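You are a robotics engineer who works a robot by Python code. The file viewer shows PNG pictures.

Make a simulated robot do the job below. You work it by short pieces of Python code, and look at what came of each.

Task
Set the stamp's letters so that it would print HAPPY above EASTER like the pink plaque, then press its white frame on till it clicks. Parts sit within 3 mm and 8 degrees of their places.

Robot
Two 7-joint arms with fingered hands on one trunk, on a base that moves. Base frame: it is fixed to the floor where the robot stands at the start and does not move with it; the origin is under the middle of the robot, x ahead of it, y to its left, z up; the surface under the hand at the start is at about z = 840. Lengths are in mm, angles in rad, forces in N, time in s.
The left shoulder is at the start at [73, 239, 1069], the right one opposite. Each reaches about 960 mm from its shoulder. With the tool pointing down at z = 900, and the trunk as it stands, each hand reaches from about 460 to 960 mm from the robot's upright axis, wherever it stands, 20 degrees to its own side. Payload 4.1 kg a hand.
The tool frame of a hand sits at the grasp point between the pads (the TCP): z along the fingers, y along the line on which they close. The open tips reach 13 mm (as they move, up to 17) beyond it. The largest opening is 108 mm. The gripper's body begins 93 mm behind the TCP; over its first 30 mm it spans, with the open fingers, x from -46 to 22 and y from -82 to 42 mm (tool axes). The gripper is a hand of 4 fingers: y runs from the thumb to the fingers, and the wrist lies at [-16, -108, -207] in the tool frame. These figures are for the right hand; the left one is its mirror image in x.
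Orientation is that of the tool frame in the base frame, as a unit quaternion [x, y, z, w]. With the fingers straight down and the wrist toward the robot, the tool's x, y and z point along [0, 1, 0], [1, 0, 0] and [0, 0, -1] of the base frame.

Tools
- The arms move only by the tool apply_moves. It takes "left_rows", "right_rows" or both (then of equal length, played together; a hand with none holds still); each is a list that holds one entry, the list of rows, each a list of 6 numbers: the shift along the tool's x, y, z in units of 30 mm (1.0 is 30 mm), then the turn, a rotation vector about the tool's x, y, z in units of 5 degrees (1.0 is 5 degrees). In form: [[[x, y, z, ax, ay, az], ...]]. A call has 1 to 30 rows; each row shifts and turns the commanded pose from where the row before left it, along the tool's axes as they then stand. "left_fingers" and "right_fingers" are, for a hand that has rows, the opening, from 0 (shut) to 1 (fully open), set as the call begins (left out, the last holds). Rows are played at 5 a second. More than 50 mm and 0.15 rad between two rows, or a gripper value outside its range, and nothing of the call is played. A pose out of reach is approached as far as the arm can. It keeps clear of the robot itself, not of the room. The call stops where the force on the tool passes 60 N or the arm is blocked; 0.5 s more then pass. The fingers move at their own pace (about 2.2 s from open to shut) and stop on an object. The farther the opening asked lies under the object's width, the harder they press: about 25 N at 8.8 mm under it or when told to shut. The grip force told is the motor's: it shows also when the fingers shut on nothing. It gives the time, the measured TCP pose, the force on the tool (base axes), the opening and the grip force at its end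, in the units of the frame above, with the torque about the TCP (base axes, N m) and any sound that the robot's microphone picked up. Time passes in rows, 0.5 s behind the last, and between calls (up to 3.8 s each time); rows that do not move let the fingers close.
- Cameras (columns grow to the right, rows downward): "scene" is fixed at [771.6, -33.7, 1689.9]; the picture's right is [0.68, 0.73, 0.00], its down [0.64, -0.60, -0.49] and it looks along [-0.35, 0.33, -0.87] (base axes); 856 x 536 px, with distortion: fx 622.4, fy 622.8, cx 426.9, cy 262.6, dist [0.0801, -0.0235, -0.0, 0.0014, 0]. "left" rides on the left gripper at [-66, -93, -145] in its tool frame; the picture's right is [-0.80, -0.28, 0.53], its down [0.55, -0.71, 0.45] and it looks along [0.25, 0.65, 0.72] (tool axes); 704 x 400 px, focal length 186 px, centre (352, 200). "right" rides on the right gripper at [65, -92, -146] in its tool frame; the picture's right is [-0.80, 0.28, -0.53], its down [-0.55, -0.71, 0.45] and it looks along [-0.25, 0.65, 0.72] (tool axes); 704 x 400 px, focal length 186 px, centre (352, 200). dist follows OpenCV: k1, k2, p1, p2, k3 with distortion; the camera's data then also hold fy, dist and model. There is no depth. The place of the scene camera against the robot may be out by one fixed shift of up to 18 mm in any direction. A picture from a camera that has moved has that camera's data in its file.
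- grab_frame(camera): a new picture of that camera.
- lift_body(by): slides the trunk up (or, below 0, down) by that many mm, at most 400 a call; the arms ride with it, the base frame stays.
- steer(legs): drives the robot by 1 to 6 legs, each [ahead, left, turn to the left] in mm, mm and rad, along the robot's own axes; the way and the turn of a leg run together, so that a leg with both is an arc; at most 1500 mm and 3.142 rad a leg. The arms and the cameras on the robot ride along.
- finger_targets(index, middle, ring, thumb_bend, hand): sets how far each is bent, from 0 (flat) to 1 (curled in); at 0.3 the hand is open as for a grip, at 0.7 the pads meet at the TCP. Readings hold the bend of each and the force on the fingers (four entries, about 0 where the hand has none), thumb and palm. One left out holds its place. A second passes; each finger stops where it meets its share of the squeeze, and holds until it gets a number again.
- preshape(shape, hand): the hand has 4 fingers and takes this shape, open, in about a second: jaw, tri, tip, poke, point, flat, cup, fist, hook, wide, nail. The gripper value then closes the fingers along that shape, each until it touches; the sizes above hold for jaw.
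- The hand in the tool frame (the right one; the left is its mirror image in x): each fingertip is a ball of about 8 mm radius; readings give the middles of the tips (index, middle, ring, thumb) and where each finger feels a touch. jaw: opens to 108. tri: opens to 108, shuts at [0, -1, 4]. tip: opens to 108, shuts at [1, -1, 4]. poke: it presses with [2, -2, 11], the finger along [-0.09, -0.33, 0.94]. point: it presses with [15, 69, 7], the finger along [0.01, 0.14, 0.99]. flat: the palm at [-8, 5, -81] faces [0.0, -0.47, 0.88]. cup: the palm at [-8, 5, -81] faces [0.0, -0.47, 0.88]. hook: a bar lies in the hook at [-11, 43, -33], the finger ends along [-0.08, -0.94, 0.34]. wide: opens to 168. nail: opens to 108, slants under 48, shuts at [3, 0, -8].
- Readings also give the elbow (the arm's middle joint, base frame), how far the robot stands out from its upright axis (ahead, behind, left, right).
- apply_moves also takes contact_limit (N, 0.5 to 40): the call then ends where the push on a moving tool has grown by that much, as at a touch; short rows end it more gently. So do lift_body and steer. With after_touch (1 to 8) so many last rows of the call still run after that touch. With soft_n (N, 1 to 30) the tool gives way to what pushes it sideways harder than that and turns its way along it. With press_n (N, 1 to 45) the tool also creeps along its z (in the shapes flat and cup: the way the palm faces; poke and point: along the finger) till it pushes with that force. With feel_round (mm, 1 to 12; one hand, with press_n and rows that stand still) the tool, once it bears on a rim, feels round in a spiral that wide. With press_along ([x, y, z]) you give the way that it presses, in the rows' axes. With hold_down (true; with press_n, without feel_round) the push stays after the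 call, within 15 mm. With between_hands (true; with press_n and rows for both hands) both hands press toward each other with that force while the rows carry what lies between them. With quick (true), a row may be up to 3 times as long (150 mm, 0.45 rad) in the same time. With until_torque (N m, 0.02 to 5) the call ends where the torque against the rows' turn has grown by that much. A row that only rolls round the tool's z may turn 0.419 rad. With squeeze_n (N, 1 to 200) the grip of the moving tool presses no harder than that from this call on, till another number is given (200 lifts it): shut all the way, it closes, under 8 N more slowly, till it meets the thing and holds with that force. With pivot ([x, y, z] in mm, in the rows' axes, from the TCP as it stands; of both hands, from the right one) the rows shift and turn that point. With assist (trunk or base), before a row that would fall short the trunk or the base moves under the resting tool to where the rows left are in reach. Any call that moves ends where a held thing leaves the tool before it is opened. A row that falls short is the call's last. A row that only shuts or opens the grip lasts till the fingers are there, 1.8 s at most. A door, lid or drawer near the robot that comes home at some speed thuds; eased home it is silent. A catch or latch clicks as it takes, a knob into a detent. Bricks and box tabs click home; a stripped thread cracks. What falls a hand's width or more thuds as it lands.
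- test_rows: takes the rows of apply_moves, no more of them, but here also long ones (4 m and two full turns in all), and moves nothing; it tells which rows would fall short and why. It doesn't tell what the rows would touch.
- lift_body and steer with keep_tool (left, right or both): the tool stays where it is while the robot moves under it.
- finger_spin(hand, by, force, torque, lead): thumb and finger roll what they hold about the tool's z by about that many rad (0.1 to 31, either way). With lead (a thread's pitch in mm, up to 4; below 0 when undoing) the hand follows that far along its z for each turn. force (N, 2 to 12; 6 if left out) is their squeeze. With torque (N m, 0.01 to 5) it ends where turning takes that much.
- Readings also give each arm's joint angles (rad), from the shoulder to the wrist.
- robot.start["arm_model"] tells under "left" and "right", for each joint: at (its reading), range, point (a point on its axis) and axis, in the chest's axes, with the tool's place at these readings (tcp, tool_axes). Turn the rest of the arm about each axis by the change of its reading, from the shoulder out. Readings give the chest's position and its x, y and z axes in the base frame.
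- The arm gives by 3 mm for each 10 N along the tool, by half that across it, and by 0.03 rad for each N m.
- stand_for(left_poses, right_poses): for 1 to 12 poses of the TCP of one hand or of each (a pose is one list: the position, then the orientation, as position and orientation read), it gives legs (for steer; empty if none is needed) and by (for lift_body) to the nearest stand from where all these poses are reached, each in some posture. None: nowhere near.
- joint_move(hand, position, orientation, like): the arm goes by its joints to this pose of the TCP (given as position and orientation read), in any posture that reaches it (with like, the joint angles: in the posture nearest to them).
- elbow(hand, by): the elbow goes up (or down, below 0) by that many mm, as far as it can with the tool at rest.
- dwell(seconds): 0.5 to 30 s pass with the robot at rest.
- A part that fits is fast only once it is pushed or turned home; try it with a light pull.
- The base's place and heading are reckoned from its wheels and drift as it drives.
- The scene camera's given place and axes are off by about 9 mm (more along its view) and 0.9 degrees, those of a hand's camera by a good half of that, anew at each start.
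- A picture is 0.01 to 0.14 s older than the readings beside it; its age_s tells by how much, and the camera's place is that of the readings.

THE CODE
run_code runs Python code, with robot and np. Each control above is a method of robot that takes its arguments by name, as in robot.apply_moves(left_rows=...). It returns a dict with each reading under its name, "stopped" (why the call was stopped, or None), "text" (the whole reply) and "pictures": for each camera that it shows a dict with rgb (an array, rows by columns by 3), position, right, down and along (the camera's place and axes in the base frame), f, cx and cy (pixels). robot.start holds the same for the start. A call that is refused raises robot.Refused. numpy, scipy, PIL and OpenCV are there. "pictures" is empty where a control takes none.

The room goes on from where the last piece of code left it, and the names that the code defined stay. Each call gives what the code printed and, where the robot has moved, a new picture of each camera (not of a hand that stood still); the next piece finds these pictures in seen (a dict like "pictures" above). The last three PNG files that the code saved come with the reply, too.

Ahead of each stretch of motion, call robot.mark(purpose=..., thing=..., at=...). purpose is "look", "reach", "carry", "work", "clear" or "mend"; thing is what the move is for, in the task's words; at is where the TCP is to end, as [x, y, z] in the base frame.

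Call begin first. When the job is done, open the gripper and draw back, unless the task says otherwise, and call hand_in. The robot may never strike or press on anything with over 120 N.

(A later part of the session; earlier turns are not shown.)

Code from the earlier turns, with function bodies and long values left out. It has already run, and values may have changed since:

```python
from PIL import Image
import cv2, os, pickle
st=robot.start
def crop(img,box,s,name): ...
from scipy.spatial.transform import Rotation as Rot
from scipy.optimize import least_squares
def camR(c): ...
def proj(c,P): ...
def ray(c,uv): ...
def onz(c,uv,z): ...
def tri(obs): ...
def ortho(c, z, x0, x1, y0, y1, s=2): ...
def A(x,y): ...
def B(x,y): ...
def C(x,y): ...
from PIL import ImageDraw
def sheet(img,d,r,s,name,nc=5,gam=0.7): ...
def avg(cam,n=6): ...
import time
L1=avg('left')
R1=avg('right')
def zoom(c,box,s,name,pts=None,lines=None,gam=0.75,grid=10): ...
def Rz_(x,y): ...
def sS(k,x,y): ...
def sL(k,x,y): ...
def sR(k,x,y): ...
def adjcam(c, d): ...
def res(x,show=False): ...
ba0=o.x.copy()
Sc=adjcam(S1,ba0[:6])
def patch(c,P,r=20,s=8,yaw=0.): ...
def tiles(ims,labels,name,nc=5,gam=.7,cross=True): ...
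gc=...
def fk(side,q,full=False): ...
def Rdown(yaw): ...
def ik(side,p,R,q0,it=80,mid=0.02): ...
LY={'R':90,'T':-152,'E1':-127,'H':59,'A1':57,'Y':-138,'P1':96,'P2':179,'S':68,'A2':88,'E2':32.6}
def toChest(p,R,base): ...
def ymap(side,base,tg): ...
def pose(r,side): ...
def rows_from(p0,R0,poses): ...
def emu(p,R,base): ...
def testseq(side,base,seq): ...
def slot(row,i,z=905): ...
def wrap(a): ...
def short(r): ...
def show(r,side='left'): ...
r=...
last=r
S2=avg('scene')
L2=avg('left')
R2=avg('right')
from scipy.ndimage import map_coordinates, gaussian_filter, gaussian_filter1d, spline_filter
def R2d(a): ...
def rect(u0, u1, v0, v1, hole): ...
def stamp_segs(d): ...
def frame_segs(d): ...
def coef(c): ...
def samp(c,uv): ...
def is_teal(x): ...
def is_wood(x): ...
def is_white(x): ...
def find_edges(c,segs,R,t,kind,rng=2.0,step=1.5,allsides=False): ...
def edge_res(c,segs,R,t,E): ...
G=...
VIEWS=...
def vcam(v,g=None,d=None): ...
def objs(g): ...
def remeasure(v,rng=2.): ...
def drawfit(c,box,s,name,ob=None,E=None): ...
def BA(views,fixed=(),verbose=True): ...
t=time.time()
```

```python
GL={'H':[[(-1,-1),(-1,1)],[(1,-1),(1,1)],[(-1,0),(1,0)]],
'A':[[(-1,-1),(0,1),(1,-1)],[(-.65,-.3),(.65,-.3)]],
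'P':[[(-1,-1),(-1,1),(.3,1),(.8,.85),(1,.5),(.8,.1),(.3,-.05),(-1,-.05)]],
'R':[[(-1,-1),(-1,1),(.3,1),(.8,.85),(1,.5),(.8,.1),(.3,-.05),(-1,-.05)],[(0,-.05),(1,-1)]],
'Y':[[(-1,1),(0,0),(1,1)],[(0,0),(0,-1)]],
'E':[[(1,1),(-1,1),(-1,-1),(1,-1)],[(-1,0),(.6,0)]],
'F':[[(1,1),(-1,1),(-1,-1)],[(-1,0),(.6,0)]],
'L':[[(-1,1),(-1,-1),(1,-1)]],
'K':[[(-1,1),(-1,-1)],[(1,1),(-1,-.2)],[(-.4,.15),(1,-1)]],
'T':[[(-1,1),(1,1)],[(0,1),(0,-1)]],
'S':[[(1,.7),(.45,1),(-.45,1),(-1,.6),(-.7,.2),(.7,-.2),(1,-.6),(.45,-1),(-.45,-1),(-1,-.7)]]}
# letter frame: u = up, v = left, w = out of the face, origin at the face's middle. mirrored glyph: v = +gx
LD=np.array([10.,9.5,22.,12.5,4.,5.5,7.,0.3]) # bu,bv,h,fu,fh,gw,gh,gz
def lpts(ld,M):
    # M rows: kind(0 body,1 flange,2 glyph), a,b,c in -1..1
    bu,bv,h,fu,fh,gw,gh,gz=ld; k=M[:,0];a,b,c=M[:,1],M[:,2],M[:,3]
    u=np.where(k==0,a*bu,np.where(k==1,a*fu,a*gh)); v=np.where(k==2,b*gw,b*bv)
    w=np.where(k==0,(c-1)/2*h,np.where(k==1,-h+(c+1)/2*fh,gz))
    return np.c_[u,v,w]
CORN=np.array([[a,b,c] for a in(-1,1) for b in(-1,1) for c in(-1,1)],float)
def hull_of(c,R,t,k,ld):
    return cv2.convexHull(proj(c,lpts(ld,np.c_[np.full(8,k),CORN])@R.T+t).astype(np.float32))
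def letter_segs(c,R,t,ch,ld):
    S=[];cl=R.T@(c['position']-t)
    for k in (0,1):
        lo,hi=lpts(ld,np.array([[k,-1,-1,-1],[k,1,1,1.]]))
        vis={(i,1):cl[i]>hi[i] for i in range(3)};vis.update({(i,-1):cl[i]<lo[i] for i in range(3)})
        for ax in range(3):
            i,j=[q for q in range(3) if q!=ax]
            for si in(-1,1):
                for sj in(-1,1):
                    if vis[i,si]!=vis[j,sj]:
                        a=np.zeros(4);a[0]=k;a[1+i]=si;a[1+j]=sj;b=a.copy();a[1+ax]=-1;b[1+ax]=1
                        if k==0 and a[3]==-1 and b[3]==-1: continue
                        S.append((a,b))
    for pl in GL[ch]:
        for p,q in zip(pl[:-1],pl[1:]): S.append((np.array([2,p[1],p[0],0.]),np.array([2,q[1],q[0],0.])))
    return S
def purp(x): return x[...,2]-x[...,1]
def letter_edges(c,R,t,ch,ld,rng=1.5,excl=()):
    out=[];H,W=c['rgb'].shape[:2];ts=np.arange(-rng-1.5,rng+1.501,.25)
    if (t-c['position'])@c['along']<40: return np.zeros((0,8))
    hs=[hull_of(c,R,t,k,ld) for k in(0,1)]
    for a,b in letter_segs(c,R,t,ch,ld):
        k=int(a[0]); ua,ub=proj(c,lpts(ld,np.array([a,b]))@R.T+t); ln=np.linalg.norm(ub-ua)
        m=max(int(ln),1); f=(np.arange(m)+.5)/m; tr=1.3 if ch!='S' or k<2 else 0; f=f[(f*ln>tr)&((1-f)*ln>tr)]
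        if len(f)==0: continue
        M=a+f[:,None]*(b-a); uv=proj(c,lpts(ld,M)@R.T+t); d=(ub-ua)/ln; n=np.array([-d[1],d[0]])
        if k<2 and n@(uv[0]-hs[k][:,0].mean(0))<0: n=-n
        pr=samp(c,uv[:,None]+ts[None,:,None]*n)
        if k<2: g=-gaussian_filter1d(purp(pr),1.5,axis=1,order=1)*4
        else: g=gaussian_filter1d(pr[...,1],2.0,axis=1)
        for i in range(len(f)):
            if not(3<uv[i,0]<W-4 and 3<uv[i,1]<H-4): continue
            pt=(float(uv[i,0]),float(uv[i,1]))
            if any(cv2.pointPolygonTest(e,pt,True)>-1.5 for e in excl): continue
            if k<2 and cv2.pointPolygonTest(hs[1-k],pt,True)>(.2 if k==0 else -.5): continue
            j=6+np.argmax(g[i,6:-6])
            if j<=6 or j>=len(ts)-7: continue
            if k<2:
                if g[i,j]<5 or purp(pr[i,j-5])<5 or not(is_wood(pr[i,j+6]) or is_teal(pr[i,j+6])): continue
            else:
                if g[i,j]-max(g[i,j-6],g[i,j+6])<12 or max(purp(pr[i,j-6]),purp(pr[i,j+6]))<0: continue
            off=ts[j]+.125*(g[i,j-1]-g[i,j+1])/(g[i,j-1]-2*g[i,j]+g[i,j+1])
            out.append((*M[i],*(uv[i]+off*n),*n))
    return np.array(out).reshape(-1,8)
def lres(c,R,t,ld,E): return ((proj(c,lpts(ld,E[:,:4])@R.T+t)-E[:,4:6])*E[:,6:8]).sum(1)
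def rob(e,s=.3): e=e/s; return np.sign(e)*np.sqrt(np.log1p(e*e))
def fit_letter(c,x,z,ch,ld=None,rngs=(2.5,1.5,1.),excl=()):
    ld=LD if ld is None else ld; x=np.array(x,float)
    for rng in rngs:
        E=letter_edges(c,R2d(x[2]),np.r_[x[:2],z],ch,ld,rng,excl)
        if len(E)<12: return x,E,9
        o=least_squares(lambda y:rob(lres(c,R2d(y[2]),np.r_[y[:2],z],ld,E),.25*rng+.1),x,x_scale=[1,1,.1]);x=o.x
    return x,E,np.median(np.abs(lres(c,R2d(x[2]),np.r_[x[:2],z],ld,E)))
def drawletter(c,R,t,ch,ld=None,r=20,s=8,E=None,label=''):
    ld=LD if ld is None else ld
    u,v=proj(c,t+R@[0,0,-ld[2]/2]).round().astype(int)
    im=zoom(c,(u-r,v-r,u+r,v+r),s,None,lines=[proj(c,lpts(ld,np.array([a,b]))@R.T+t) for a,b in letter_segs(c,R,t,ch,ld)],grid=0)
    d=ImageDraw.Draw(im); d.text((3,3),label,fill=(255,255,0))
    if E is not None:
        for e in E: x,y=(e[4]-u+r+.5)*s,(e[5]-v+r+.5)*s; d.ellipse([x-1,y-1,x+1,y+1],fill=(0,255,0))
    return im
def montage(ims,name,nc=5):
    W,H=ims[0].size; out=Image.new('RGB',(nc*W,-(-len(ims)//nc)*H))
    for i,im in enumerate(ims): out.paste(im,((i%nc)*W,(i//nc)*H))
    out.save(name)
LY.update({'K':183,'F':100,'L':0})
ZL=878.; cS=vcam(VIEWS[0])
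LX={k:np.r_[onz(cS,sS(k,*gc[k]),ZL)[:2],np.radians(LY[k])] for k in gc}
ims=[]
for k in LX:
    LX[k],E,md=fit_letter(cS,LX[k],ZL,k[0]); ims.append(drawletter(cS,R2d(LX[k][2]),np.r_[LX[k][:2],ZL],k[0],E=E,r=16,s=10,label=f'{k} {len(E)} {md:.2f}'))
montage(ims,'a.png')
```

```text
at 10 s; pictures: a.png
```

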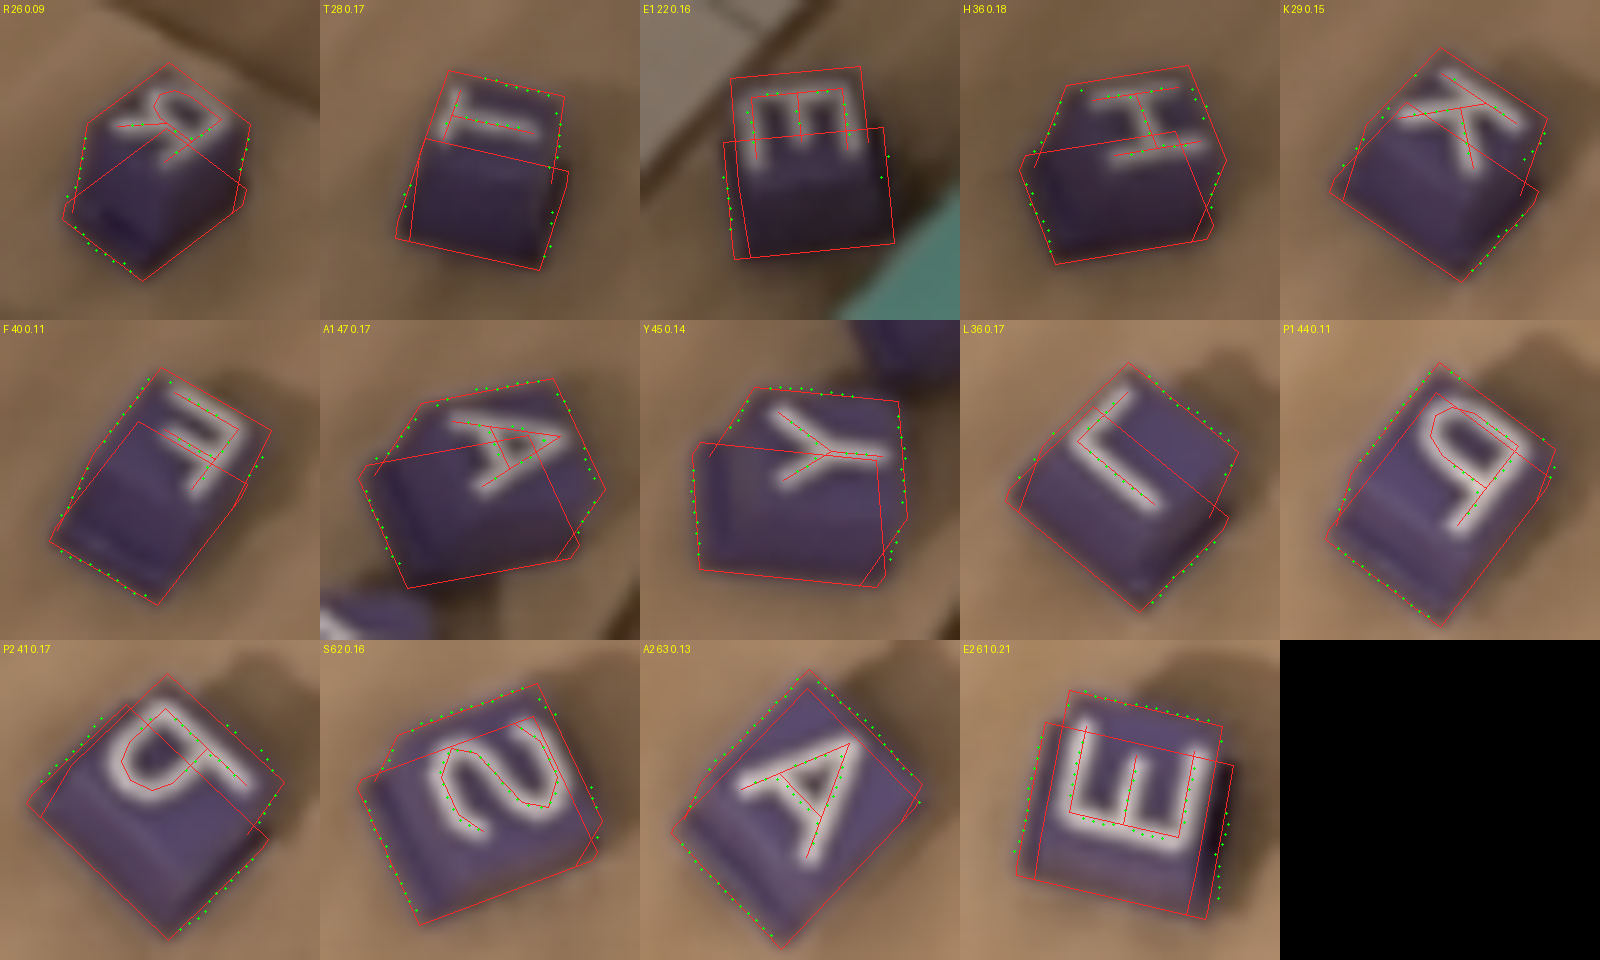

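```python
def lum(x): return x@np.array([.299,.587,.114])
def letter_edges(c,R,t,ch,ld,rng=1.5,excl=()):
    out=[];H,W=c['rgb'].shape[:2];ts=np.arange(-rng-1.5,rng+1.501,.25)
    if (t-c['position'])@c['along']<40: return np.zeros((0,8))
    u0=proj(c,t)
    if not(-20<u0[0]<W+20 and -20<u0[1]<H+20): return np.zeros((0,8))
    hs=[hull_of(c,R,t,k,ld) for k in(0,1)]
    for a,b in letter_segs(c,R,t,ch,ld):
        k=int(a[0]); ua,ub=proj(c,lpts(ld,np.array([a,b]))@R.T+t); ln=np.linalg.norm(ub-ua)
        m=max(int(ln),1); f=(np.arange(m)+.5)/m; tr=1.3 if ch!='S' or k<2 else 0; f=f[(f*ln>tr)&((1-f)*ln>tr)]
        if len(f)==0: continue
        M=a+f[:,None]*(b-a); uv=proj(c,lpts(ld,M)@R.T+t); d=(ub-ua)/ln; n=np.array([-d[1],d[0]])
        if k<2 and n@(uv[0]-hs[k][:,0].mean(0))<0: n=-n
        pr=samp(c,uv[:,None]+ts[None,:,None]*n)
        if k<2: g=gaussian_filter1d(lum(pr),1.2,axis=1,order=1)*4
        else: g=gaussian_filter1d(lum(pr),2.0,axis=1)
        for i in range(len(f)):
            if not(3<uv[i,0]<W-4 and 3<uv[i,1]<H-4): continue
            pt=(float(uv[i,0]),float(uv[i,1]))
            if any(cv2.pointPolygonTest(e,pt,True)>-1.5 for e in excl): continue
            if k<2 and cv2.pointPolygonTest(hs[1-k],pt,True)>(.2 if k==0 else -.5): continue
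            j=6+np.argmax(g[i,6:-6])
            if j<=6 or j>=len(ts)-7: continue
            if k<2:
                if g[i,j]<7 or purp(pr[i,j-6])<2 or not(is_wood(pr[i,j+6]) or is_teal(pr[i,j+6])): continue
            else:
                if g[i,j]-max(g[i,j-6],g[i,j+6])<10 or max(purp(pr[i,j-6]),purp(pr[i,j+6]))<0: continue
            off=ts[j]+.125*(g[i,j-1]-g[i,j+1])/(g[i,j-1]-2*g[i,j]+g[i,j+1])
            out.append((*M[i],*(uv[i]+off*n),*n))
    return np.array(out).reshape(-1,8)
G['ld']=LD.copy();G['zl']=np.array([ZL])
for k in LX: G['x'+k]=LX[k].copy()
for i,v in enumerate(VIEWS):
    v['id']=f'd{i}'; G[v['id']]=v['d'].copy(); v['free']=set(LX)
def vcam(v,g=None):
    g=g or G; coef(v['c']); c=adjcam(v['c'],g[v['k']]+g[v['id']])
    if v.get('old'):
        Rz=R2d(g['odo'][2]); c['position']=Rz@c['position']+np.r_[g['odo'][:2],0]
        for a in ('right','down','along'): c[a]=Rz@c[a]
    return c
def lpose(k,g=None):
    g=g or G; x=g['x'+k]; return R2d(x[2]),np.r_[x[:2],g['zl']]
def remeasure(v,rng=2.):
    c=vcam(v); v['E']={k:find_edges(c,*o,k,rng) for k,o in objs(G).items() if k in v.get('use','sf')}
    for k in v['free']:
        E=letter_edges(c,*lpose(k),k[0],G['ld'],rng)
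        if len(E)>=14: v['E']['x'+k]=E
SCL={'sp':[1,1,1,.005],'fp':[1,1,1,.005],'odo':[1,1,.002]}
def scl(k):
    if k in SCL: return np.array(SCL[k])
    if k in('S','L','R') or k[0]=='d': return np.array([1,1,1,.003,.003,.003])
    if k[0]=='x': return np.array([1,1,.1])
    return np.ones(len(G[k]))
PSD=np.array([.8,.8,.8,.002,.002,.002])
EXTRA=[]
def blocks(views):
    Bs=[]
    for v in views:
        ck=[v['k'],v['id']]+(['odo'] if v.get('old') else [])
        for k,E in v['E'].items():
            if len(E)==0: continue
            if k=='s': Bs.append((ck+['sp','sd'],lambda g,v=v,E=E:edge_res(vcam(v,g),stamp_segs(g['sd']),R2d(g['sp'][3]),g['sp'][:3],E)/.25,.4))
            elif k=='f': Bs.append((ck+['fp','fd'],lambda g,v=v,E=E:edge_res(vcam(v,g),frame_segs(g['fd']),R2d(g['fp'][3]),g['fp'][:3],E)/.25,.4))
            else: Bs.append((ck+[k,'zl','ld'],lambda g,v=v,E=E,k=k:lres(vcam(v,g),*lpose(k[1:],g),g['ld'],E)/.3,.5))
        Bs.append(([v['id']],lambda g,v=v:g[v['id']]/(PSD*(1e-3 if v['k']=='S' else 1)),None))
    Bs+=[(['S'],lambda g:g['S']/[8,8,12,.011,.011,.011],None),(['L'],lambda g:g['L']/[5,5,5,.006,.006,.006],None),(['R'],lambda g:g['R']/[5,5,5,.006,.006,.006],None),(['odo'],lambda g:g['odo']/[2,2,.003],None)]
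    return Bs+EXTRA
def solve(Bs,free,iters=5):
    idx={};n=0
    for k in free: idx[k]=np.arange(n,n+len(G[k]));n+=len(G[k])
    for it in range(iters):
        Hs=np.eye(n)*1e-4;b=np.zeros(n)
        for ks,f,w in Bs:
            ks=[k for k in ks if k in idx]
            if not ks: continue
            r=f(G);J=[]
            for k in ks:
                s=scl(k)
                for i in range(len(s)):
                    g=dict(G);g[k]=G[k].copy();g[k][i]+=s[i]*1e-3;J.append((f(g)-r)/1e-3)
            J=np.array(J).T;W=np.ones(len(r)) if w is None else w*w/(1+r*r)
            ii=np.concatenate([idx[k] for k in ks]);Hs[np.ix_(ii,ii)]+=J.T@(J*W[:,None]);b[ii]+=J.T@(r*W)
        dx=-np.linalg.solve(Hs,b)
        for k in free: G[k]=G[k]+dx[idx[k]]*scl(k)
    sd=np.sqrt(np.diag(np.linalg.inv(Hs)))
    return {k:sd[idx[k]]*scl(k) for k in free}
def BA(views,free=None,iters=4,verbose=True):
    Bs=blocks(views); free=free or sorted({k for b in Bs for k in b[0]})
    sd=solve(Bs,free,iters)
    if verbose:
        for k in free:
            if k[0] not in 'dx': print(k,G[k].round(4).tolist(),'+-',sd[k].round(4).tolist())
        for v in views:
            d=G[v['id']];print(v['id'],v['k'],d[:3].round(2),(d[3:]*1000).round(1),{k:len(E) for k,E in v['E'].items()})
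        print({k[1:]:[round(float(G[k][0]),1),round(float(G[k][1]),1),round(float(np.degrees(G[k][2])),1)] for k in free if k[0]=='x'})
t=time.time()
for it,rng in enumerate([2.5,2,1.5,1.2]):
    for v in VIEWS: remeasure(v,rng)
    BA(VIEWS,verbose=it==3)
print(time.time()-t)
def lsheet(v,name,keys=None,r=16,s=10):
    c=vcam(v); ims=[drawletter(c,*lpose(k[1:]),k[1],G['ld'],E=E,r=r,s=s,label=f"{k} {np.median(np.abs(lres(c,*lpose(k[1:]),G['ld'],E))):.2f}") for k,E in v['E'].items() if k[0]=='x' and (keys is None or k[1:] in keys)]
    montage(ims,name)
lsheet(VIEWS[3],'a.png');lsheet(VIEWS[2],'b.png',r=24,s=7)
```

```text
L [-8.9622, 3.6035, -1.841, 0.0012, -0.0017, -0.0021] +- [3.388, 3.639, 3.3716, 0.0025, 0.0024, 0.003]
R [3.9861, 4.8845, 5.8566, -0.0036, -0.0066, -0.0036] +- [3.4835, 3.333, 3.3253, 0.0027, 0.0028, 0.0031]
S [-2.9871, 1.7612, -1.0444, 0.0068, -0.0081, 0.014] +- [3.713, 3.5515, 4.5198, 0.0014, 0.0024, 0.0035]
fd [216.3111, 100.3287, 141.9138, 22.1073, 24.0348] +- [1.2694, 0.6203, 1.0202, 0.2852, 0.1496]
fp [505.2993, 114.3306, 858.3861, 1.7616] +- [3.3283, 3.3476, 4.3569, 0.004]
ld [9.6227, 9.6864, 21.1116, 12.6646, 5.8891, 5.7591, 7.2712, 1.2953] +- [0.1014, 0.0834, 0.2858, 0.1, 0.6898, 0.0847, 0.0806, 0.1878]
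odo [-1.429, 0.5524, 0.0012] +- [0.9596, 1.0045, 0.0015]
sd [218.221, 100.5865, 23.8703, 19.3606, 25.9258, 23.845] +- [1.3058, 0.5956, 0.1442, 0.2081, 0.2963, 0.1861]
sp [414.772, 333.0572, 879.5354, 0.148] +- [3.364, 3.3907, 4.2938, 0.004]
zl [876.2723] +- [4.3075]
d0 S [-0.  0. -0.] [ 0. -0.  0.] {'s': 361, 'f': 219, 'xH': 34, 'xP1': 43, 'xP2': 44, 'xR': 27, 'xA2': 55, 'xA1': 43, 'xL': 35, 'xF': 40, 'xY': 32, 'xE2': 62, 'xK': 32, 'xS': 59, 'xE1': 27, 'xT': 30}
d1 L [-0.5   0.22  0.03] [-0.4 -1.1 -0.1] {'s': 424, 'f': 238, 'xH': 20, 'xP1': 24, 'xP2': 21, 'xR': 48, 'xA2': 20, 'xL': 24, 'xY': 17, 'xE2': 17, 'xK': 20, 'xS': 17, 'xE1': 81, 'xT': 46}
d2 R [ 0.41  0.31 -0.21] [-0.9 -0.5 -0.2] {'s': 5, 'f': 257, 'xP1': 27, 'xP2': 30, 'xA2': 28, 'xL': 83, 'xY': 69, 'xE2': 26, 'xS': 36}
d3 L [ 0.27 -0.13 -0.08] [ 0.5  0.9 -0.1] {'s': 452, 'f': 239, 'xH': 20, 'xP1': 23, 'xP2': 23, 'xR': 48, 'xA2': 20, 'xL': 24, 'xY': 17, 'xE2': 21, 'xK': 24, 'xS': 16, 'xE1': 77, 'xT': 50}
d4 R [-0.3  -0.18  0.36] [ 0.5 -0.2 -0.2] {'s': 289, 'f': 304, 'xA1': 36, 'xL': 30, 'xF': 40, 'xY': 27, 'xK': 50, 'xS': 14, 'xE1': 72}
{'A1': [684.7, 524.8, 56.7], 'A2': [718.4, 149.0, 89.2], 'E1': [345.9, 258.5, -123.8], 'E2': [657.3, 125.7, 32.0], 'F': [586.1, 540.4, 99.1], 'H': [523.2, 579.3, 56.5], 'K': [525.9, 470.7, 182.7], 'L': [612.9, 362.4, 0.6], 'P1': [646.3, 223.1, 96.3], 'P2': [714.2, 292.2, 178.1], 'R': [339.0, 587.6, 89.0], 'S': [706.4, 217.3, 66.9], 'T': [338.5, 517.8, -151.7], 'Y': [689.9, 481.4, -140.0]}
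19.66741180419922
at 10 s; pictures: a.png, b.png
```

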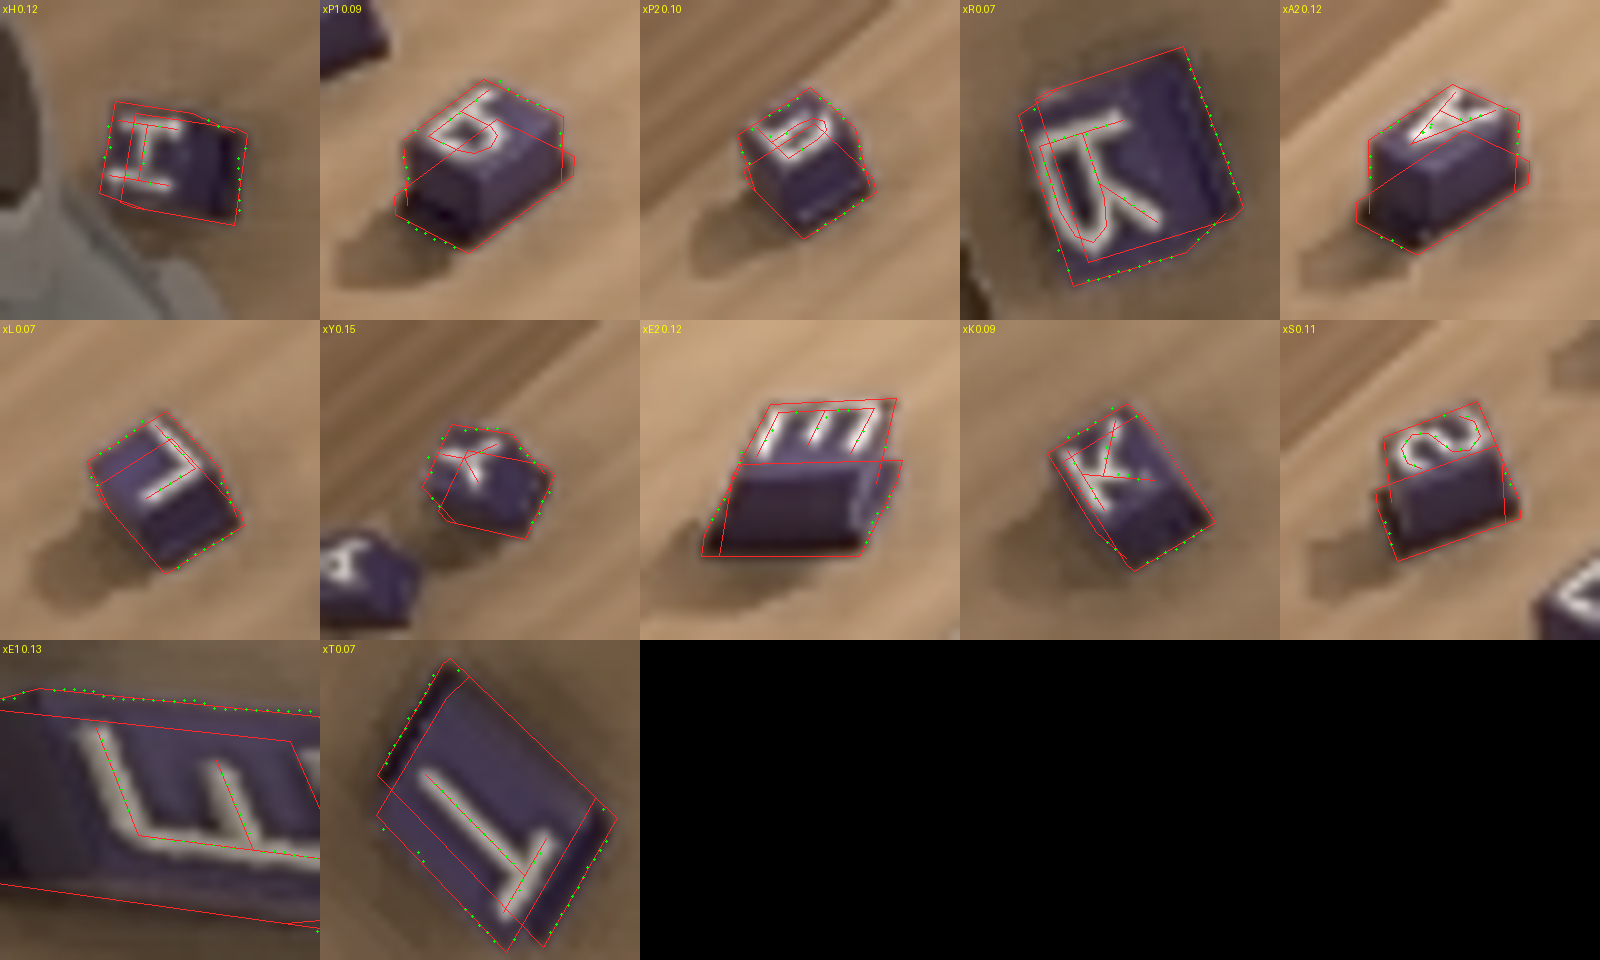

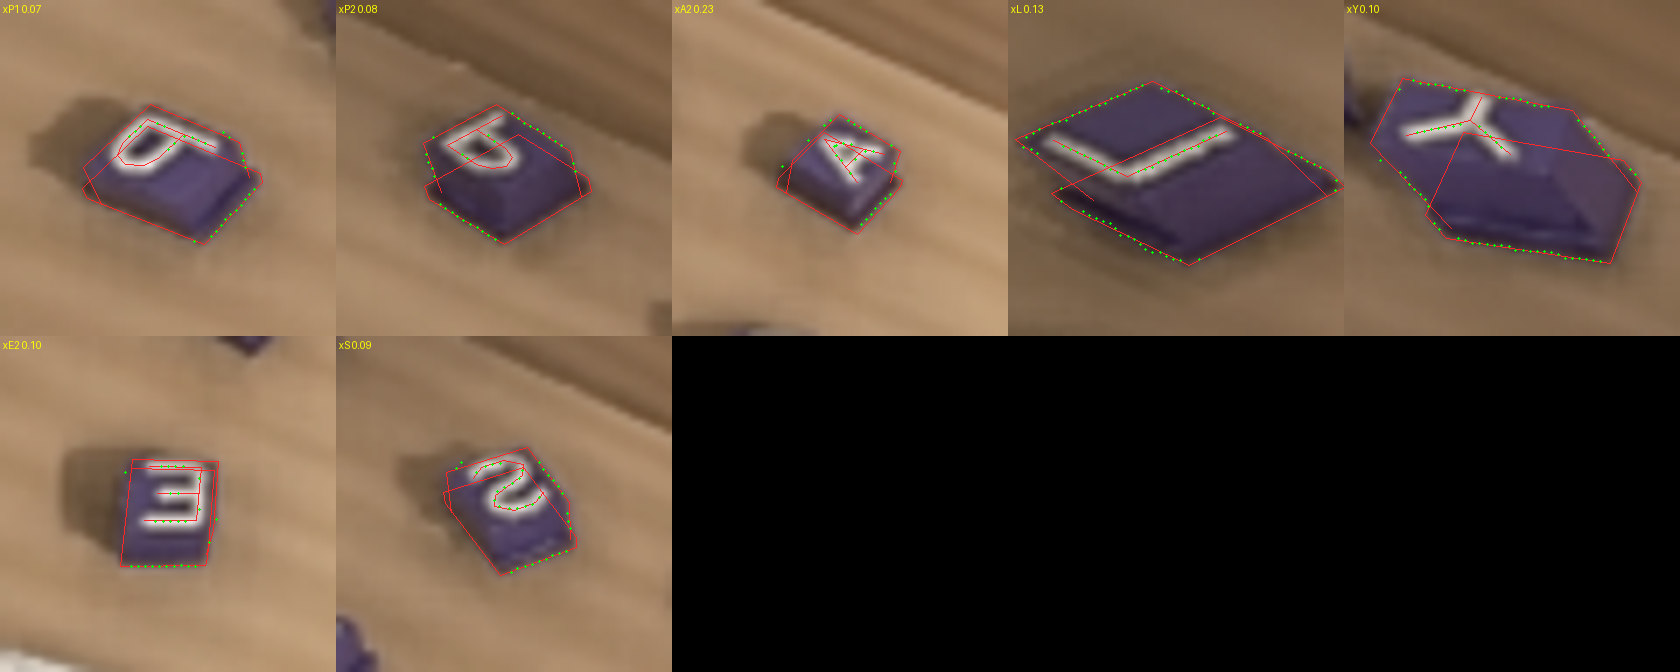

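```python
from scipy.spatial.transform import Slerp
from scipy.special import comb
CMD={'left':[np.array([469.,485.5,1101.]),Rdown(0)],'right':[np.array([570.1,6.5,1317.8]),Rdown(0)]}
YAW={'left':0.,'right':0.}
LOG=[]
def bez(P,s):
    P=np.array(P,float);n=len(P)-1
    return sum(comb(n,i)*(s**i*(1-s)**(n-i))[:,None]*P[i] for i in range(n+1))
def plan_path(side,ctrl,yaw,vmax=38.,wmax=.135,ywin=(0,1),n=None,Rend=None):
    p0,R0=CMD[side]; y0=YAW[side]; s=np.linspace(0,1,401); P=bez([p0]+list(ctrl),s)
    w=np.clip((s-ywin[0])/(ywin[1]-ywin[0]),0,1); Y=y0+(yaw-y0)*w
    T0=Rot.from_matrix(Rdown(y0).T@R0).as_rotvec(); T1=np.zeros(3) if Rend is None else Rot.from_matrix(Rdown(yaw).T@Rend).as_rotvec()
    d=np.maximum(np.linalg.norm(np.diff(P,axis=0),axis=1)/vmax,np.abs(np.diff(Y))/wmax)+1e-7; cs=np.r_[0,np.cumsum(d)]
    if n is None: n=int(np.ceil(cs[-1]))+2 if cs[-1]>.25 else 1
    wt=np.ones(n)
    if n>=5: wt[[0,-1]]=.35;wt[[1,-2]]=.75
    elif n>=3: wt[[0,-1]]=.6
    si=np.interp(np.cumsum(wt)/wt.sum()*cs[-1],cs,s); si[-1]=1
    return [(p,Rdown(np.interp(q,s,Y))@Rot.from_rotvec(T0+(T1-T0)*q).as_matrix()) for p,q in zip(bez([p0]+list(ctrl),si),si)]
def play(side,poses,yaw,fingers=None,test=True,**kw):
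    rows=rows_from(*CMD[side],poses)
    if test:
        for i in [0]:
            rr=rows if len(rows)<=30 else rows_from(*CMD[side],poses[::-2][::-1])
            t=robot.test_rows(**{side+'_rows':[rr]})
            if 'every row is in reach' not in t['text']: raise RuntimeError(short(t))
    global last
    for i in range(0,len(rows),30):
        a={side+'_rows':[rows[i:i+30]]}
        if fingers is not None and i==0: a[side+'_fingers']=float(fingers)
        r=robot.apply_moves(**a,**kw); last=r
        if r['stopped']: break
    p,R=pose(r,side)
    if r['stopped'] or 'press_n' in kw: CMD[side]=[p,poses[-1][1]]
    else: CMD[side]=[poses[-1][0].copy(),poses[-1][1].copy()]
    YAW[side]=yaw
    LOG.append(dict(side=side,cmd=[CMD[side][0].copy(),CMD[side][1].copy()],r={k:v for k,v in r.items() if k!='pictures'}))
    print(f"t {r['t']} rows {len(rows)} stop {r['stopped']} | cmd {poses[-1][0].round(1)} read-cmd {(p-poses[-1][0]).round(1)} rot {(Rot.from_matrix(R@poses[-1][1].T).as_rotvec()*1000).round(0)} F {r[side+'_ft_force']} w {r[side+'_gripper_width']} g {r[side+'_grip_force']}")
    ex={k:v for k,v in r.items() if not k.startswith(('left_','right_')) and k not in ('stopped','text','t','pictures','stands out','chest axes','trunk travel left (down, up)','robot x, y, heading','chest position')}
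    if ex: print('  ',ex)
    print('   tips',r[side+'_fingertips'][0],r[side+'_fingertips'][3],'q',r[side+'_joint angles'])
    return r
def addview(cam='left',free=None,n=3,use='sf'):
    c=avg(cam,n); v=dict(c=c,k=cam[0].upper(),id=f'd{len(VIEWS)}',free=set(FREE if free is None else free),use=use,log=len(LOG)-1); G[v['id']]=np.zeros(6); VIEWS.append(v); return v
FREE=set(LX)
x=G['xH']; tgt=np.r_[x[:2],918]
robot.mark(purpose='reach',thing='letter H',at=[float(x[0]),float(x[1]),874])
r=play('left',plan_path('left',[tgt+[0,0,80],tgt],x[2]),x[2],fingers=.36)
v=addview(); c=vcam(v)
zoom(c,(300,160,480,330),7,'a.png',lines=[proj(c,lpts(G['ld'],np.array([a,b]))@lpose(k)[0].T+lpose(k)[1]) for k in ['H','F','A1','Y','K'] for a,b in letter_segs(c,*lpose(k),k[0],G['ld'])])
```

```text
t 13.4 rows 10 stop None | cmd [523.2 579.3 918. ] read-cmd [-3.7 -0.4  0.3] rot [-3. -3. -1.] F [-0.2, -0.1, -0.2] w 39.4 g 0.1
   {"left joints allow a turn about the tool's z of": [4.014, -1.745]}
   tips [-0.2, 26.9, 3.5] [1.7, -26.9, 3.5] q [0.258, 1.122, -0.391, 1.824, 0.485, -1.496, 1.484]
at 13 s; pictures: scene, left, a.png
```

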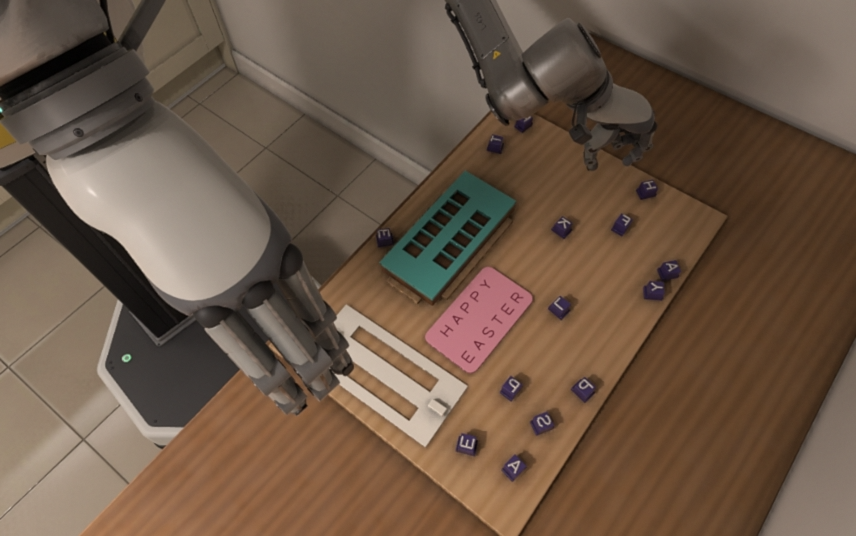

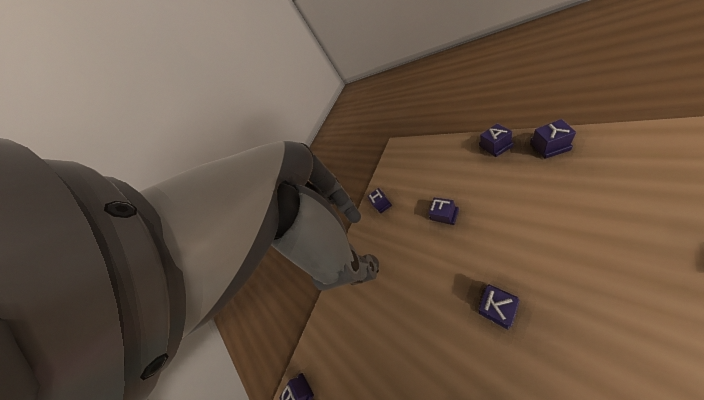

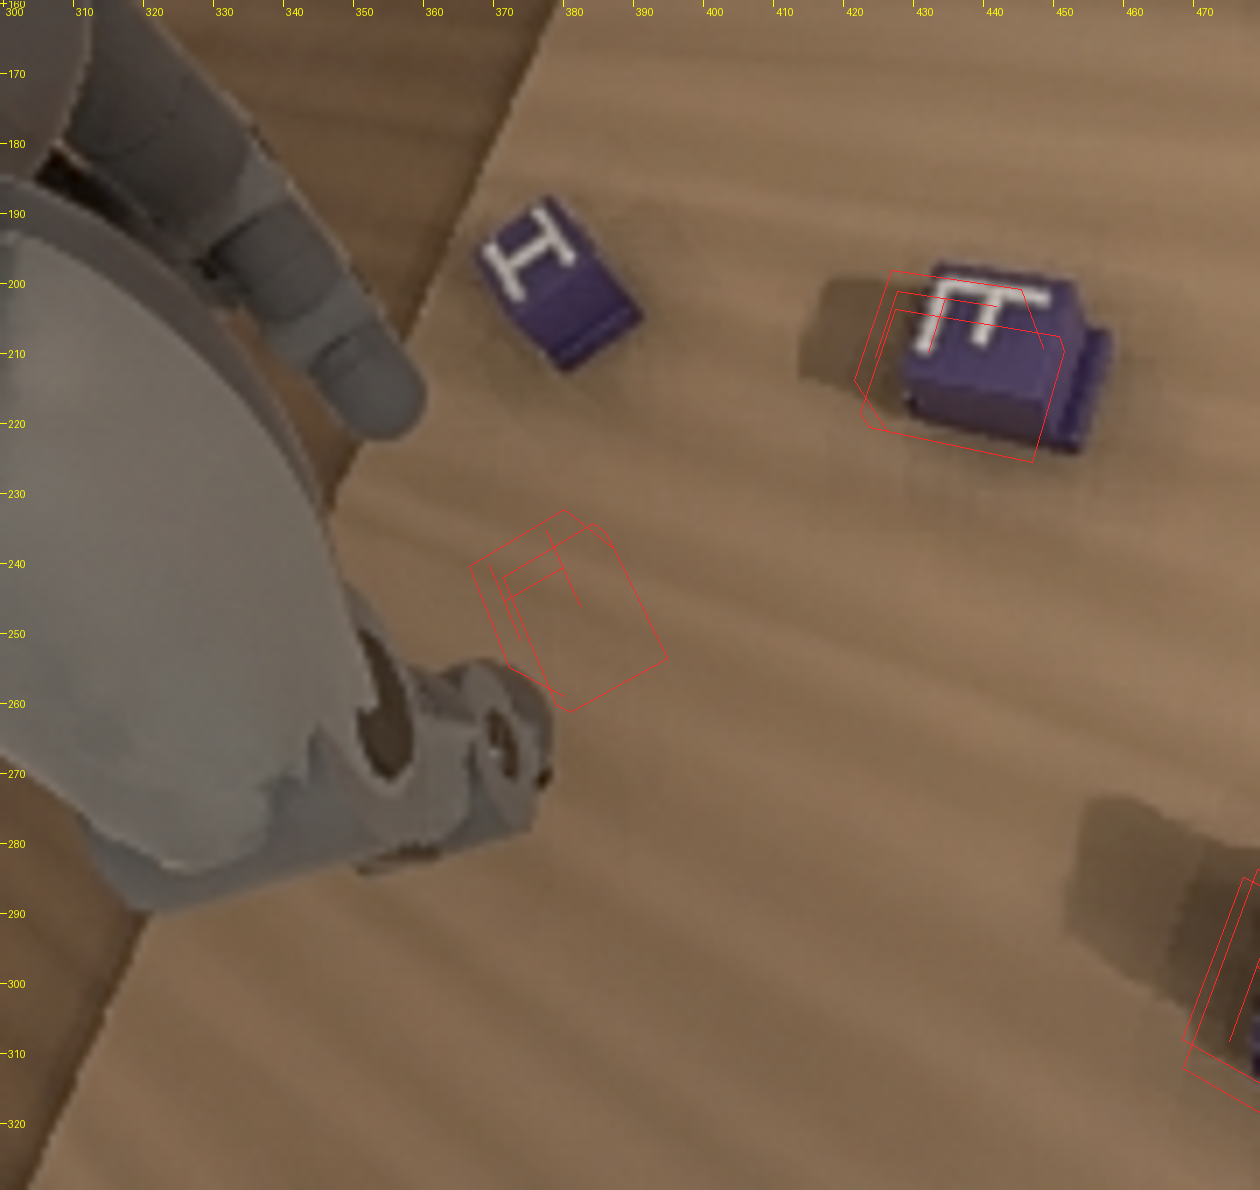

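```python
S3=avg('scene')
montage([zoom(S2,(560,120,700,260),6,None),zoom(S3,(560,120,700,260),6,None)],'a.png',2)
print(last['text'])
c=vcam(v);cS=adjcam(S3,G['S']);zl=G['zl'][0]
man={'F':(437.5,203.5),'K':(498,304),'A1':(497,133),'Y':(558,131),'H':(375.2,196)}
for k,uv in man.items():
    print(k,'hand',onz(c,uv,zl).round(1),'old',G['x'+k][:2].round(1), 'pred',proj(c,lpose(k)[1]).round(1))
print('H scene',onz(cS,(648,185.5),zl))
for k in LX:
    if k!='H':
        x,E,md=fit_letter(cS,G['x'+k],zl,k[0],G['ld']); print(k,(x-G['x'+k]).round(2),len(E))
zoom(c,(440,100,600,340),5,'b.png',lines=[proj(c,lpts(G['ld'],np.array([a,b]))@lpose(k)[0].T+lpose(k)[1]) for k in ['F','A1','Y','K'] for a,b in letter_segs(c,*lpose(k),k[0],G['ld'])])
```

```text
t: 13.4
left_position: [519.5, 578.9, 918.3]
left_orientation: [0.289, 0.957, -0.001, 0.002]
left_ft_force: [-0.2, -0.1, -0.2]
left_wrist_torque: [0.04, -0.02, -0.03]
left_gripper_width: 39.4
left_grip_force: 0.1
left_shape: tip
left_bend: [0.55, 0.93, 0.95, 0.55]
left_finger forces: [0.0, 0.0, 0.0, 0.0, 0.0, 0.0]
left_fingertips: [[-0.2, 26.9, 3.5], [9.2, -4.2, -49.9], [26.8, -8.3, -60.1], [1.7, -26.9, 3.5]]
left_joint angles: [0.258, 1.122, -0.391, 1.824, 0.485, -1.496, 1.484]
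left_elbow: [109.6, 573.0, 1104.8]
right_position: [568.8, 4.8, 1319.5]
right_orientation: [0.707, 0.707, -0.002, 0.0]
right_ft_force: [-0.2, -0.5, 0.4]
right_wrist_torque: [0.02, -0.01, 0.02]
right_gripper_width: 107.7
right_grip_force: 0.0
right_shape: jaw
right_bend: [0.3, 0.3, 0.3, 0.3]
right_finger forces: [0.0, 0.0, 0.0, 0.1, 0.0, 0.0]
right_fingertips: [[8.7, 61.6, 4.1], [-9.9, 61.7, 3.4], [-27.5, 62.1, 1.3], [-6.8, -61.2, 1.9]]
right_joint angles: [1.805, 0.695, -0.983, 1.456, -1.885, 1.714, -2.059]
right_elbow: [379.4, -318.5, 1424.9]
left joints allow a turn about the tool's z of: [4.014, -1.745]
trunk travel left (down, up): [-775.0, 165.0]
robot x, y, heading: [-62.0, 1.4, 0.003]
stands out: [712.0, 289.0, 658.0, 393.0]
chest position: [-55.8, 1.8, 1264.6]
chest axes: [[1.0, -0.0002, -0.0039], [0.0002, 1.0, -0.0018], [0.0039, 0.0018, 1.0]]
F hand [591.8 538.4 876.3] old [586.1 540.4] pred [433.3 207.5]
K hand [529.7 465.2 876.3] old [525.9 470.7] pred [487.3 303.9]
A1 hand [687.7 517.2 876.3] old [684.7 524.8] pred [487.5 134.9]
Y hand [692.4 472.9 876.3] old [689.9 481.4] pred [544.2 132.7]
H hand [576.4 615.3 876.3] old [523.2 579.3] pred [376.2 243.4]
H scene [572.098 619.561 876.272]
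R [ 0.1   0.01 -0.02] 21
T [ 0.34 -0.07  0.02] 33
E1 [ 0.66 -0.06 -0.  ] 27
K [-0.18 -0.16  0.02] 32
F [-0.  0. -0.] 41
A1 [-0.06  0.07 -0.  ] 41
Y [-0.12  0.04  0.01] 32
L [-0.12 -0.03  0.  ] 35
P1 [ 0.02 -0.1   0.  ] 43
P2 [-0.02 -0.05  0.01] 44
S [ 0.01 -0.01  0.01] 59
A2 [-0.01 -0.08 -0.  ] 54
E2 [0.06 0.04 0.  ] 62
at 13 s; pictures: a.png, b.png
```

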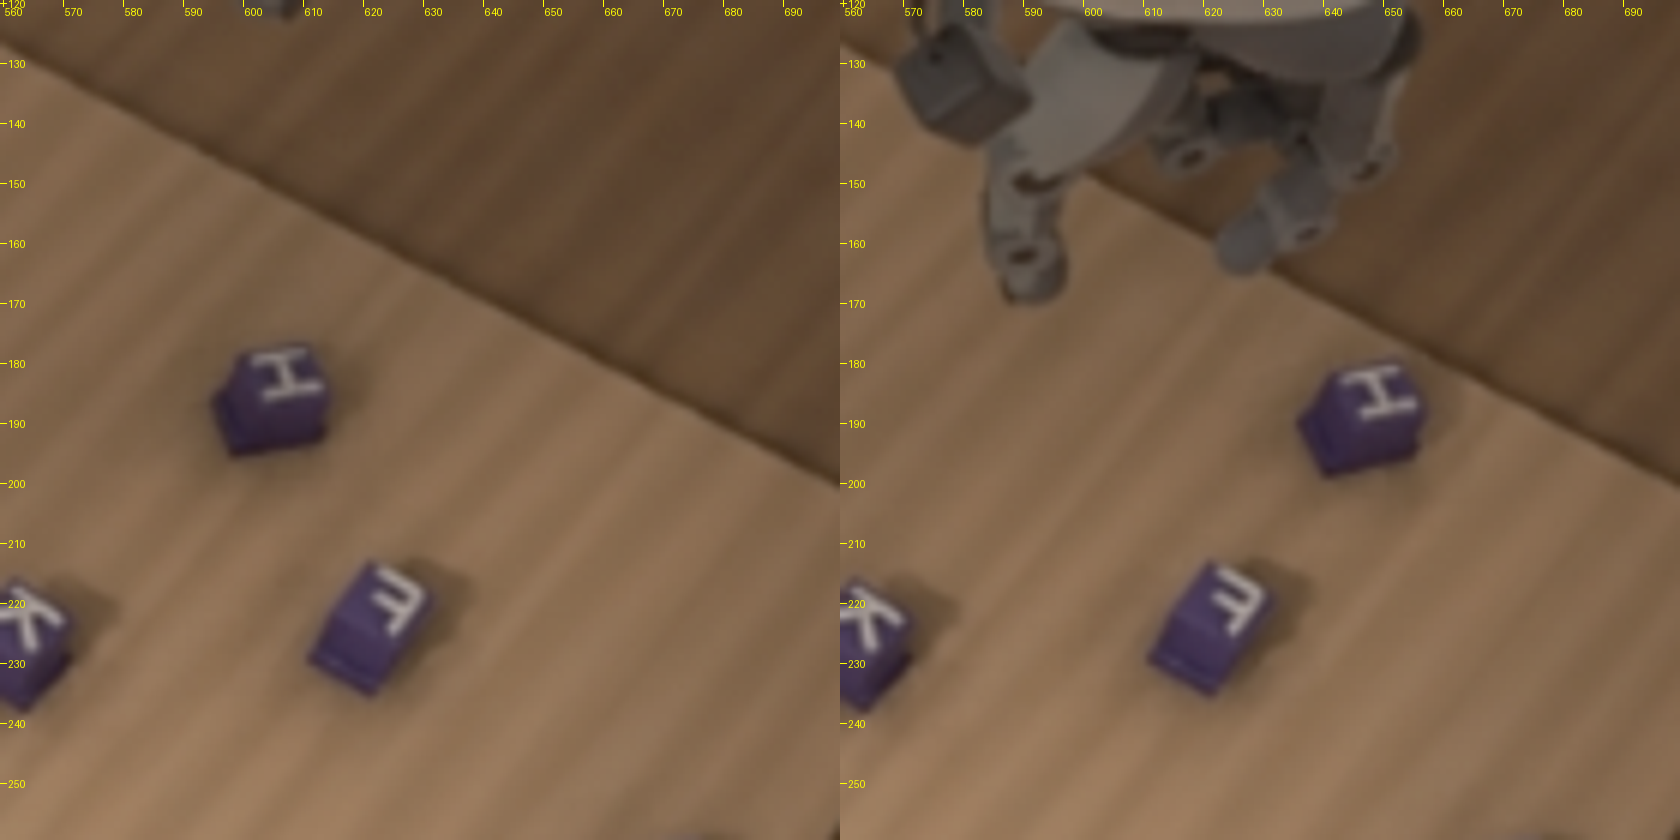

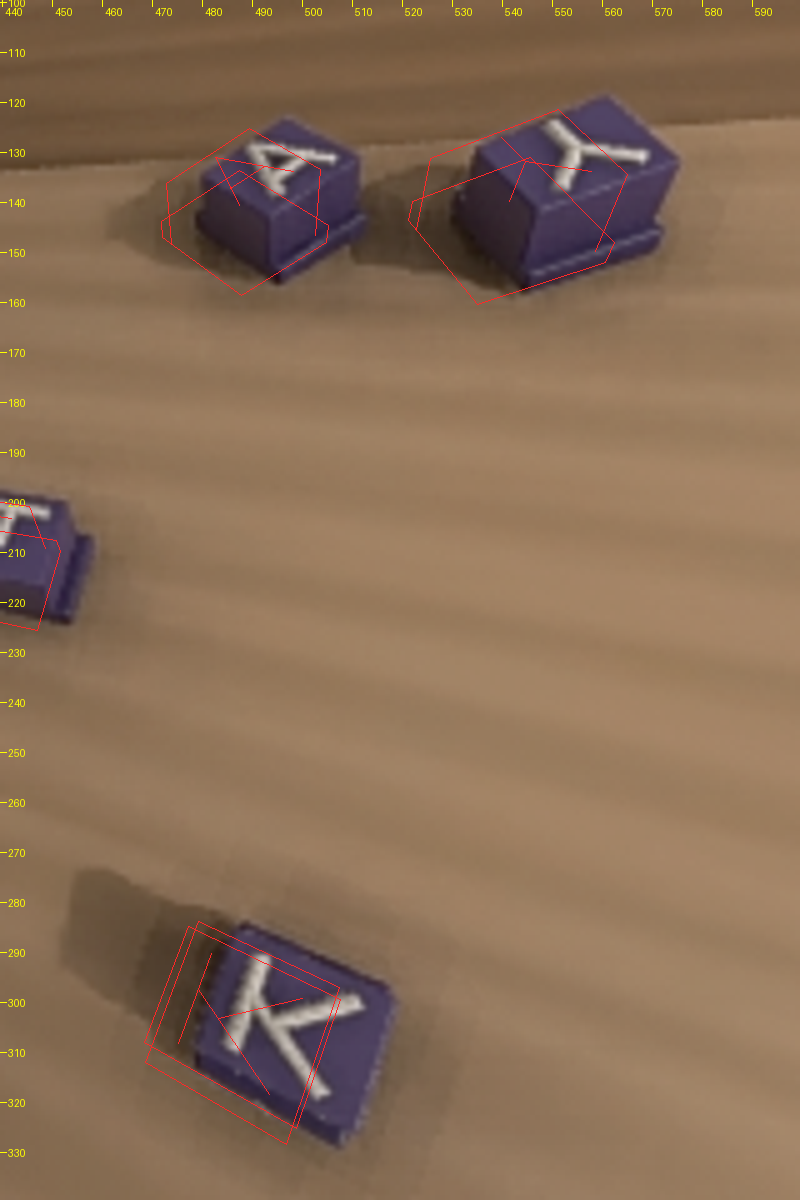

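```python
def rename_letter(k,x):
    # keep the old place for old views
    n=k+'_'+str(len(VIEWS)); G['x'+n]=G['x'+k].copy()
    for w in VIEWS[:-1]:
        if k in w['free']:
            w['free']=(w['free']-{k})|{n}
            if 'x'+k in w.get('E',{}): w['E']['x'+n]=w['E'].pop('x'+k)
    G['x'+k]=np.array(x,float)
xh,E,md=fit_letter(cS,[572.1,619.5,np.radians(60)],zl,'H',G['ld']);print(xh,np.degrees(xh[2]),md)
rename_letter('H',xh)
def addscene(c=None,free=None,use=''):
    w=dict(c=c or avg('scene',4),k='S',id=f'd{len(VIEWS)}',free=set(FREE if free is None else free),use=use); G[w['id']]=np.zeros(6); VIEWS.append(w); return w
vs=addscene(S3,{'H'}); remeasure(vs,1.5)
man={'F':(440,204.5),'K':(498,304),'A1':(496,132),'Y':(555.5,130.5),'H':(375.2,196)}
solve([([v['id']],lambda g:np.concatenate([proj(vcam(v,g),lpose(k)[1])-uv for k,uv in man.items()]),None),([v['id']],lambda g:g[v['id']]/[5,5,5,.004,.004,.004],None)],[v['id']])
print(G[v['id']])
v['free']={'F','K','A1','Y','H','R'}
for rng in(2.5,1.5): remeasure(v,rng); BA([v],[v['id']],verbose=False)
for rng in(1.5,1.2):
    BA(VIEWS,verbose=rng==1.2,iters=5)
    for w in VIEWS: remeasure(w,rng)
lsheet(v,'a.png',r=28,s=6)
```

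```text
[572.816 621.363   1.037] 59.44361374737195 0.06371286345523683
[-5.648  1.805  3.189 -0.001 -0.002 -0.002]
L [-10.9229, -0.4996, 1.9095, 0.0017, -0.001, 0.0003] +- [2.1386, 1.9146, 2.5732, 0.0023, 0.0022, 0.0028]
R [5.7045, 2.0454, 8.8099, -0.0044, -0.005, -0.0016] +- [2.753, 2.4402, 2.8811, 0.0026, 0.0026, 0.0029]
S [-1.1204, 5.0843, -3.8594, 0.0062, -0.0064, 0.0164] +- [2.8682, 2.6884, 3.9274, 0.0013, 0.0021, 0.0032]
fd [216.5403, 100.4514, 142.0166, 22.134, 24.064] +- [0.8326, 0.4414, 0.7742, 0.2553, 0.1007]
fp [510.348, 113.6581, 857.7897, 1.7588] +- [1.9721, 2.0204, 3.7344, 0.0036]
ld [9.7059, 9.6954, 21.002, 12.7366, 5.9288, 5.7708, 7.2788, 1.451] +- [0.0728, 0.0601, 0.1991, 0.0699, 0.4842, 0.0635, 0.0691, 0.1361]
odo [-1.4303, 0.4559, 0.0008] +- [0.9418, 0.983, 0.0014]
sd [218.4399, 100.7066, 23.8982, 19.427, 25.955, 23.8799] +- [0.831, 0.3762, 0.0927, 0.1854, 0.2676, 0.1492]
sp [420.3454, 332.8894, 879.0437, 0.1452] +- [1.4106, 1.4195, 3.7029, 0.0036]
zl [875.6104] +- [3.7068]
d0 S [-0. -0. -0.] [ 0. -0.  0.] {'s': 362, 'f': 220, 'xH_6': 34, 'xP1': 43, 'xP2': 44, 'xR': 27, 'xA2': 54, 'xA1': 43, 'xL': 35, 'xF': 40, 'xY': 31, 'xE2': 62, 'xK': 31, 'xS': 59, 'xE1': 27, 'xT': 30}
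d1 L [-0.38  0.32  0.07] [ 0.1 -0.6 -0.3] {'s': 421, 'f': 238, 'xH_6': 19, 'xP1': 23, 'xP2': 21, 'xR': 48, 'xA2': 21, 'xL': 24, 'xY': 16, 'xE2': 17, 'xK': 21, 'xS': 16, 'xE1': 82, 'xT': 48}
d2 R [ 0.36  0.28 -0.08] [-0.8 -0.5 -0.1] {'s': 5, 'f': 258, 'xP1': 27, 'xP2': 29, 'xA2': 28, 'xL': 83, 'xY': 68, 'xE2': 26, 'xS': 36}
d3 L [ 0.52 -0.24  0.02] [ 1.2  1.6 -0.1] {'s': 456, 'f': 239, 'xH_6': 20, 'xP1': 22, 'xP2': 24, 'xR': 48, 'xA2': 21, 'xL': 24, 'xY': 17, 'xE2': 20, 'xK': 25, 'xS': 17, 'xE1': 75, 'xT': 49}
d4 R [-0.22 -0.23  0.31] [ 0.3 -0.1 -0.1] {'s': 288, 'f': 304, 'xA1': 36, 'xL': 30, 'xF': 40, 'xY': 27, 'xK': 50, 'xS': 15, 'xE1': 72}
d5 L [-0.42 -0.1  -0.04] [-1.  -1.1  0.5] {'s': 0, 'f': 0, 'xH': 54, 'xR': 28, 'xA1': 83, 'xK': 109, 'xF': 65, 'xY': 113}
d6 S [0. 0. 0.] [-0.  0.  0.] {'xH': 35}
{'A1': [691.1, 524.3, 57.3], 'A2': [723.8, 147.8, 88.9], 'E1': [351.2, 258.5, -123.9], 'E2': [662.5, 124.7, 31.9], 'F': [592.6, 540.0, 98.5], 'H': [579.4, 621.2, 60.2], 'H_6': [529.6, 579.2, 56.4], 'K': [531.9, 470.2, 182.3], 'L': [618.8, 361.8, 0.4], 'P1': [651.8, 222.2, 96.2], 'P2': [720.1, 291.2, 178.0], 'R': [345.3, 588.1, 89.0], 'S': [712.0, 216.2, 66.7], 'T': [344.5, 518.1, -151.9], 'Y': [696.3, 480.8, -139.7]}
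at 13 s; pictures: a.png
```

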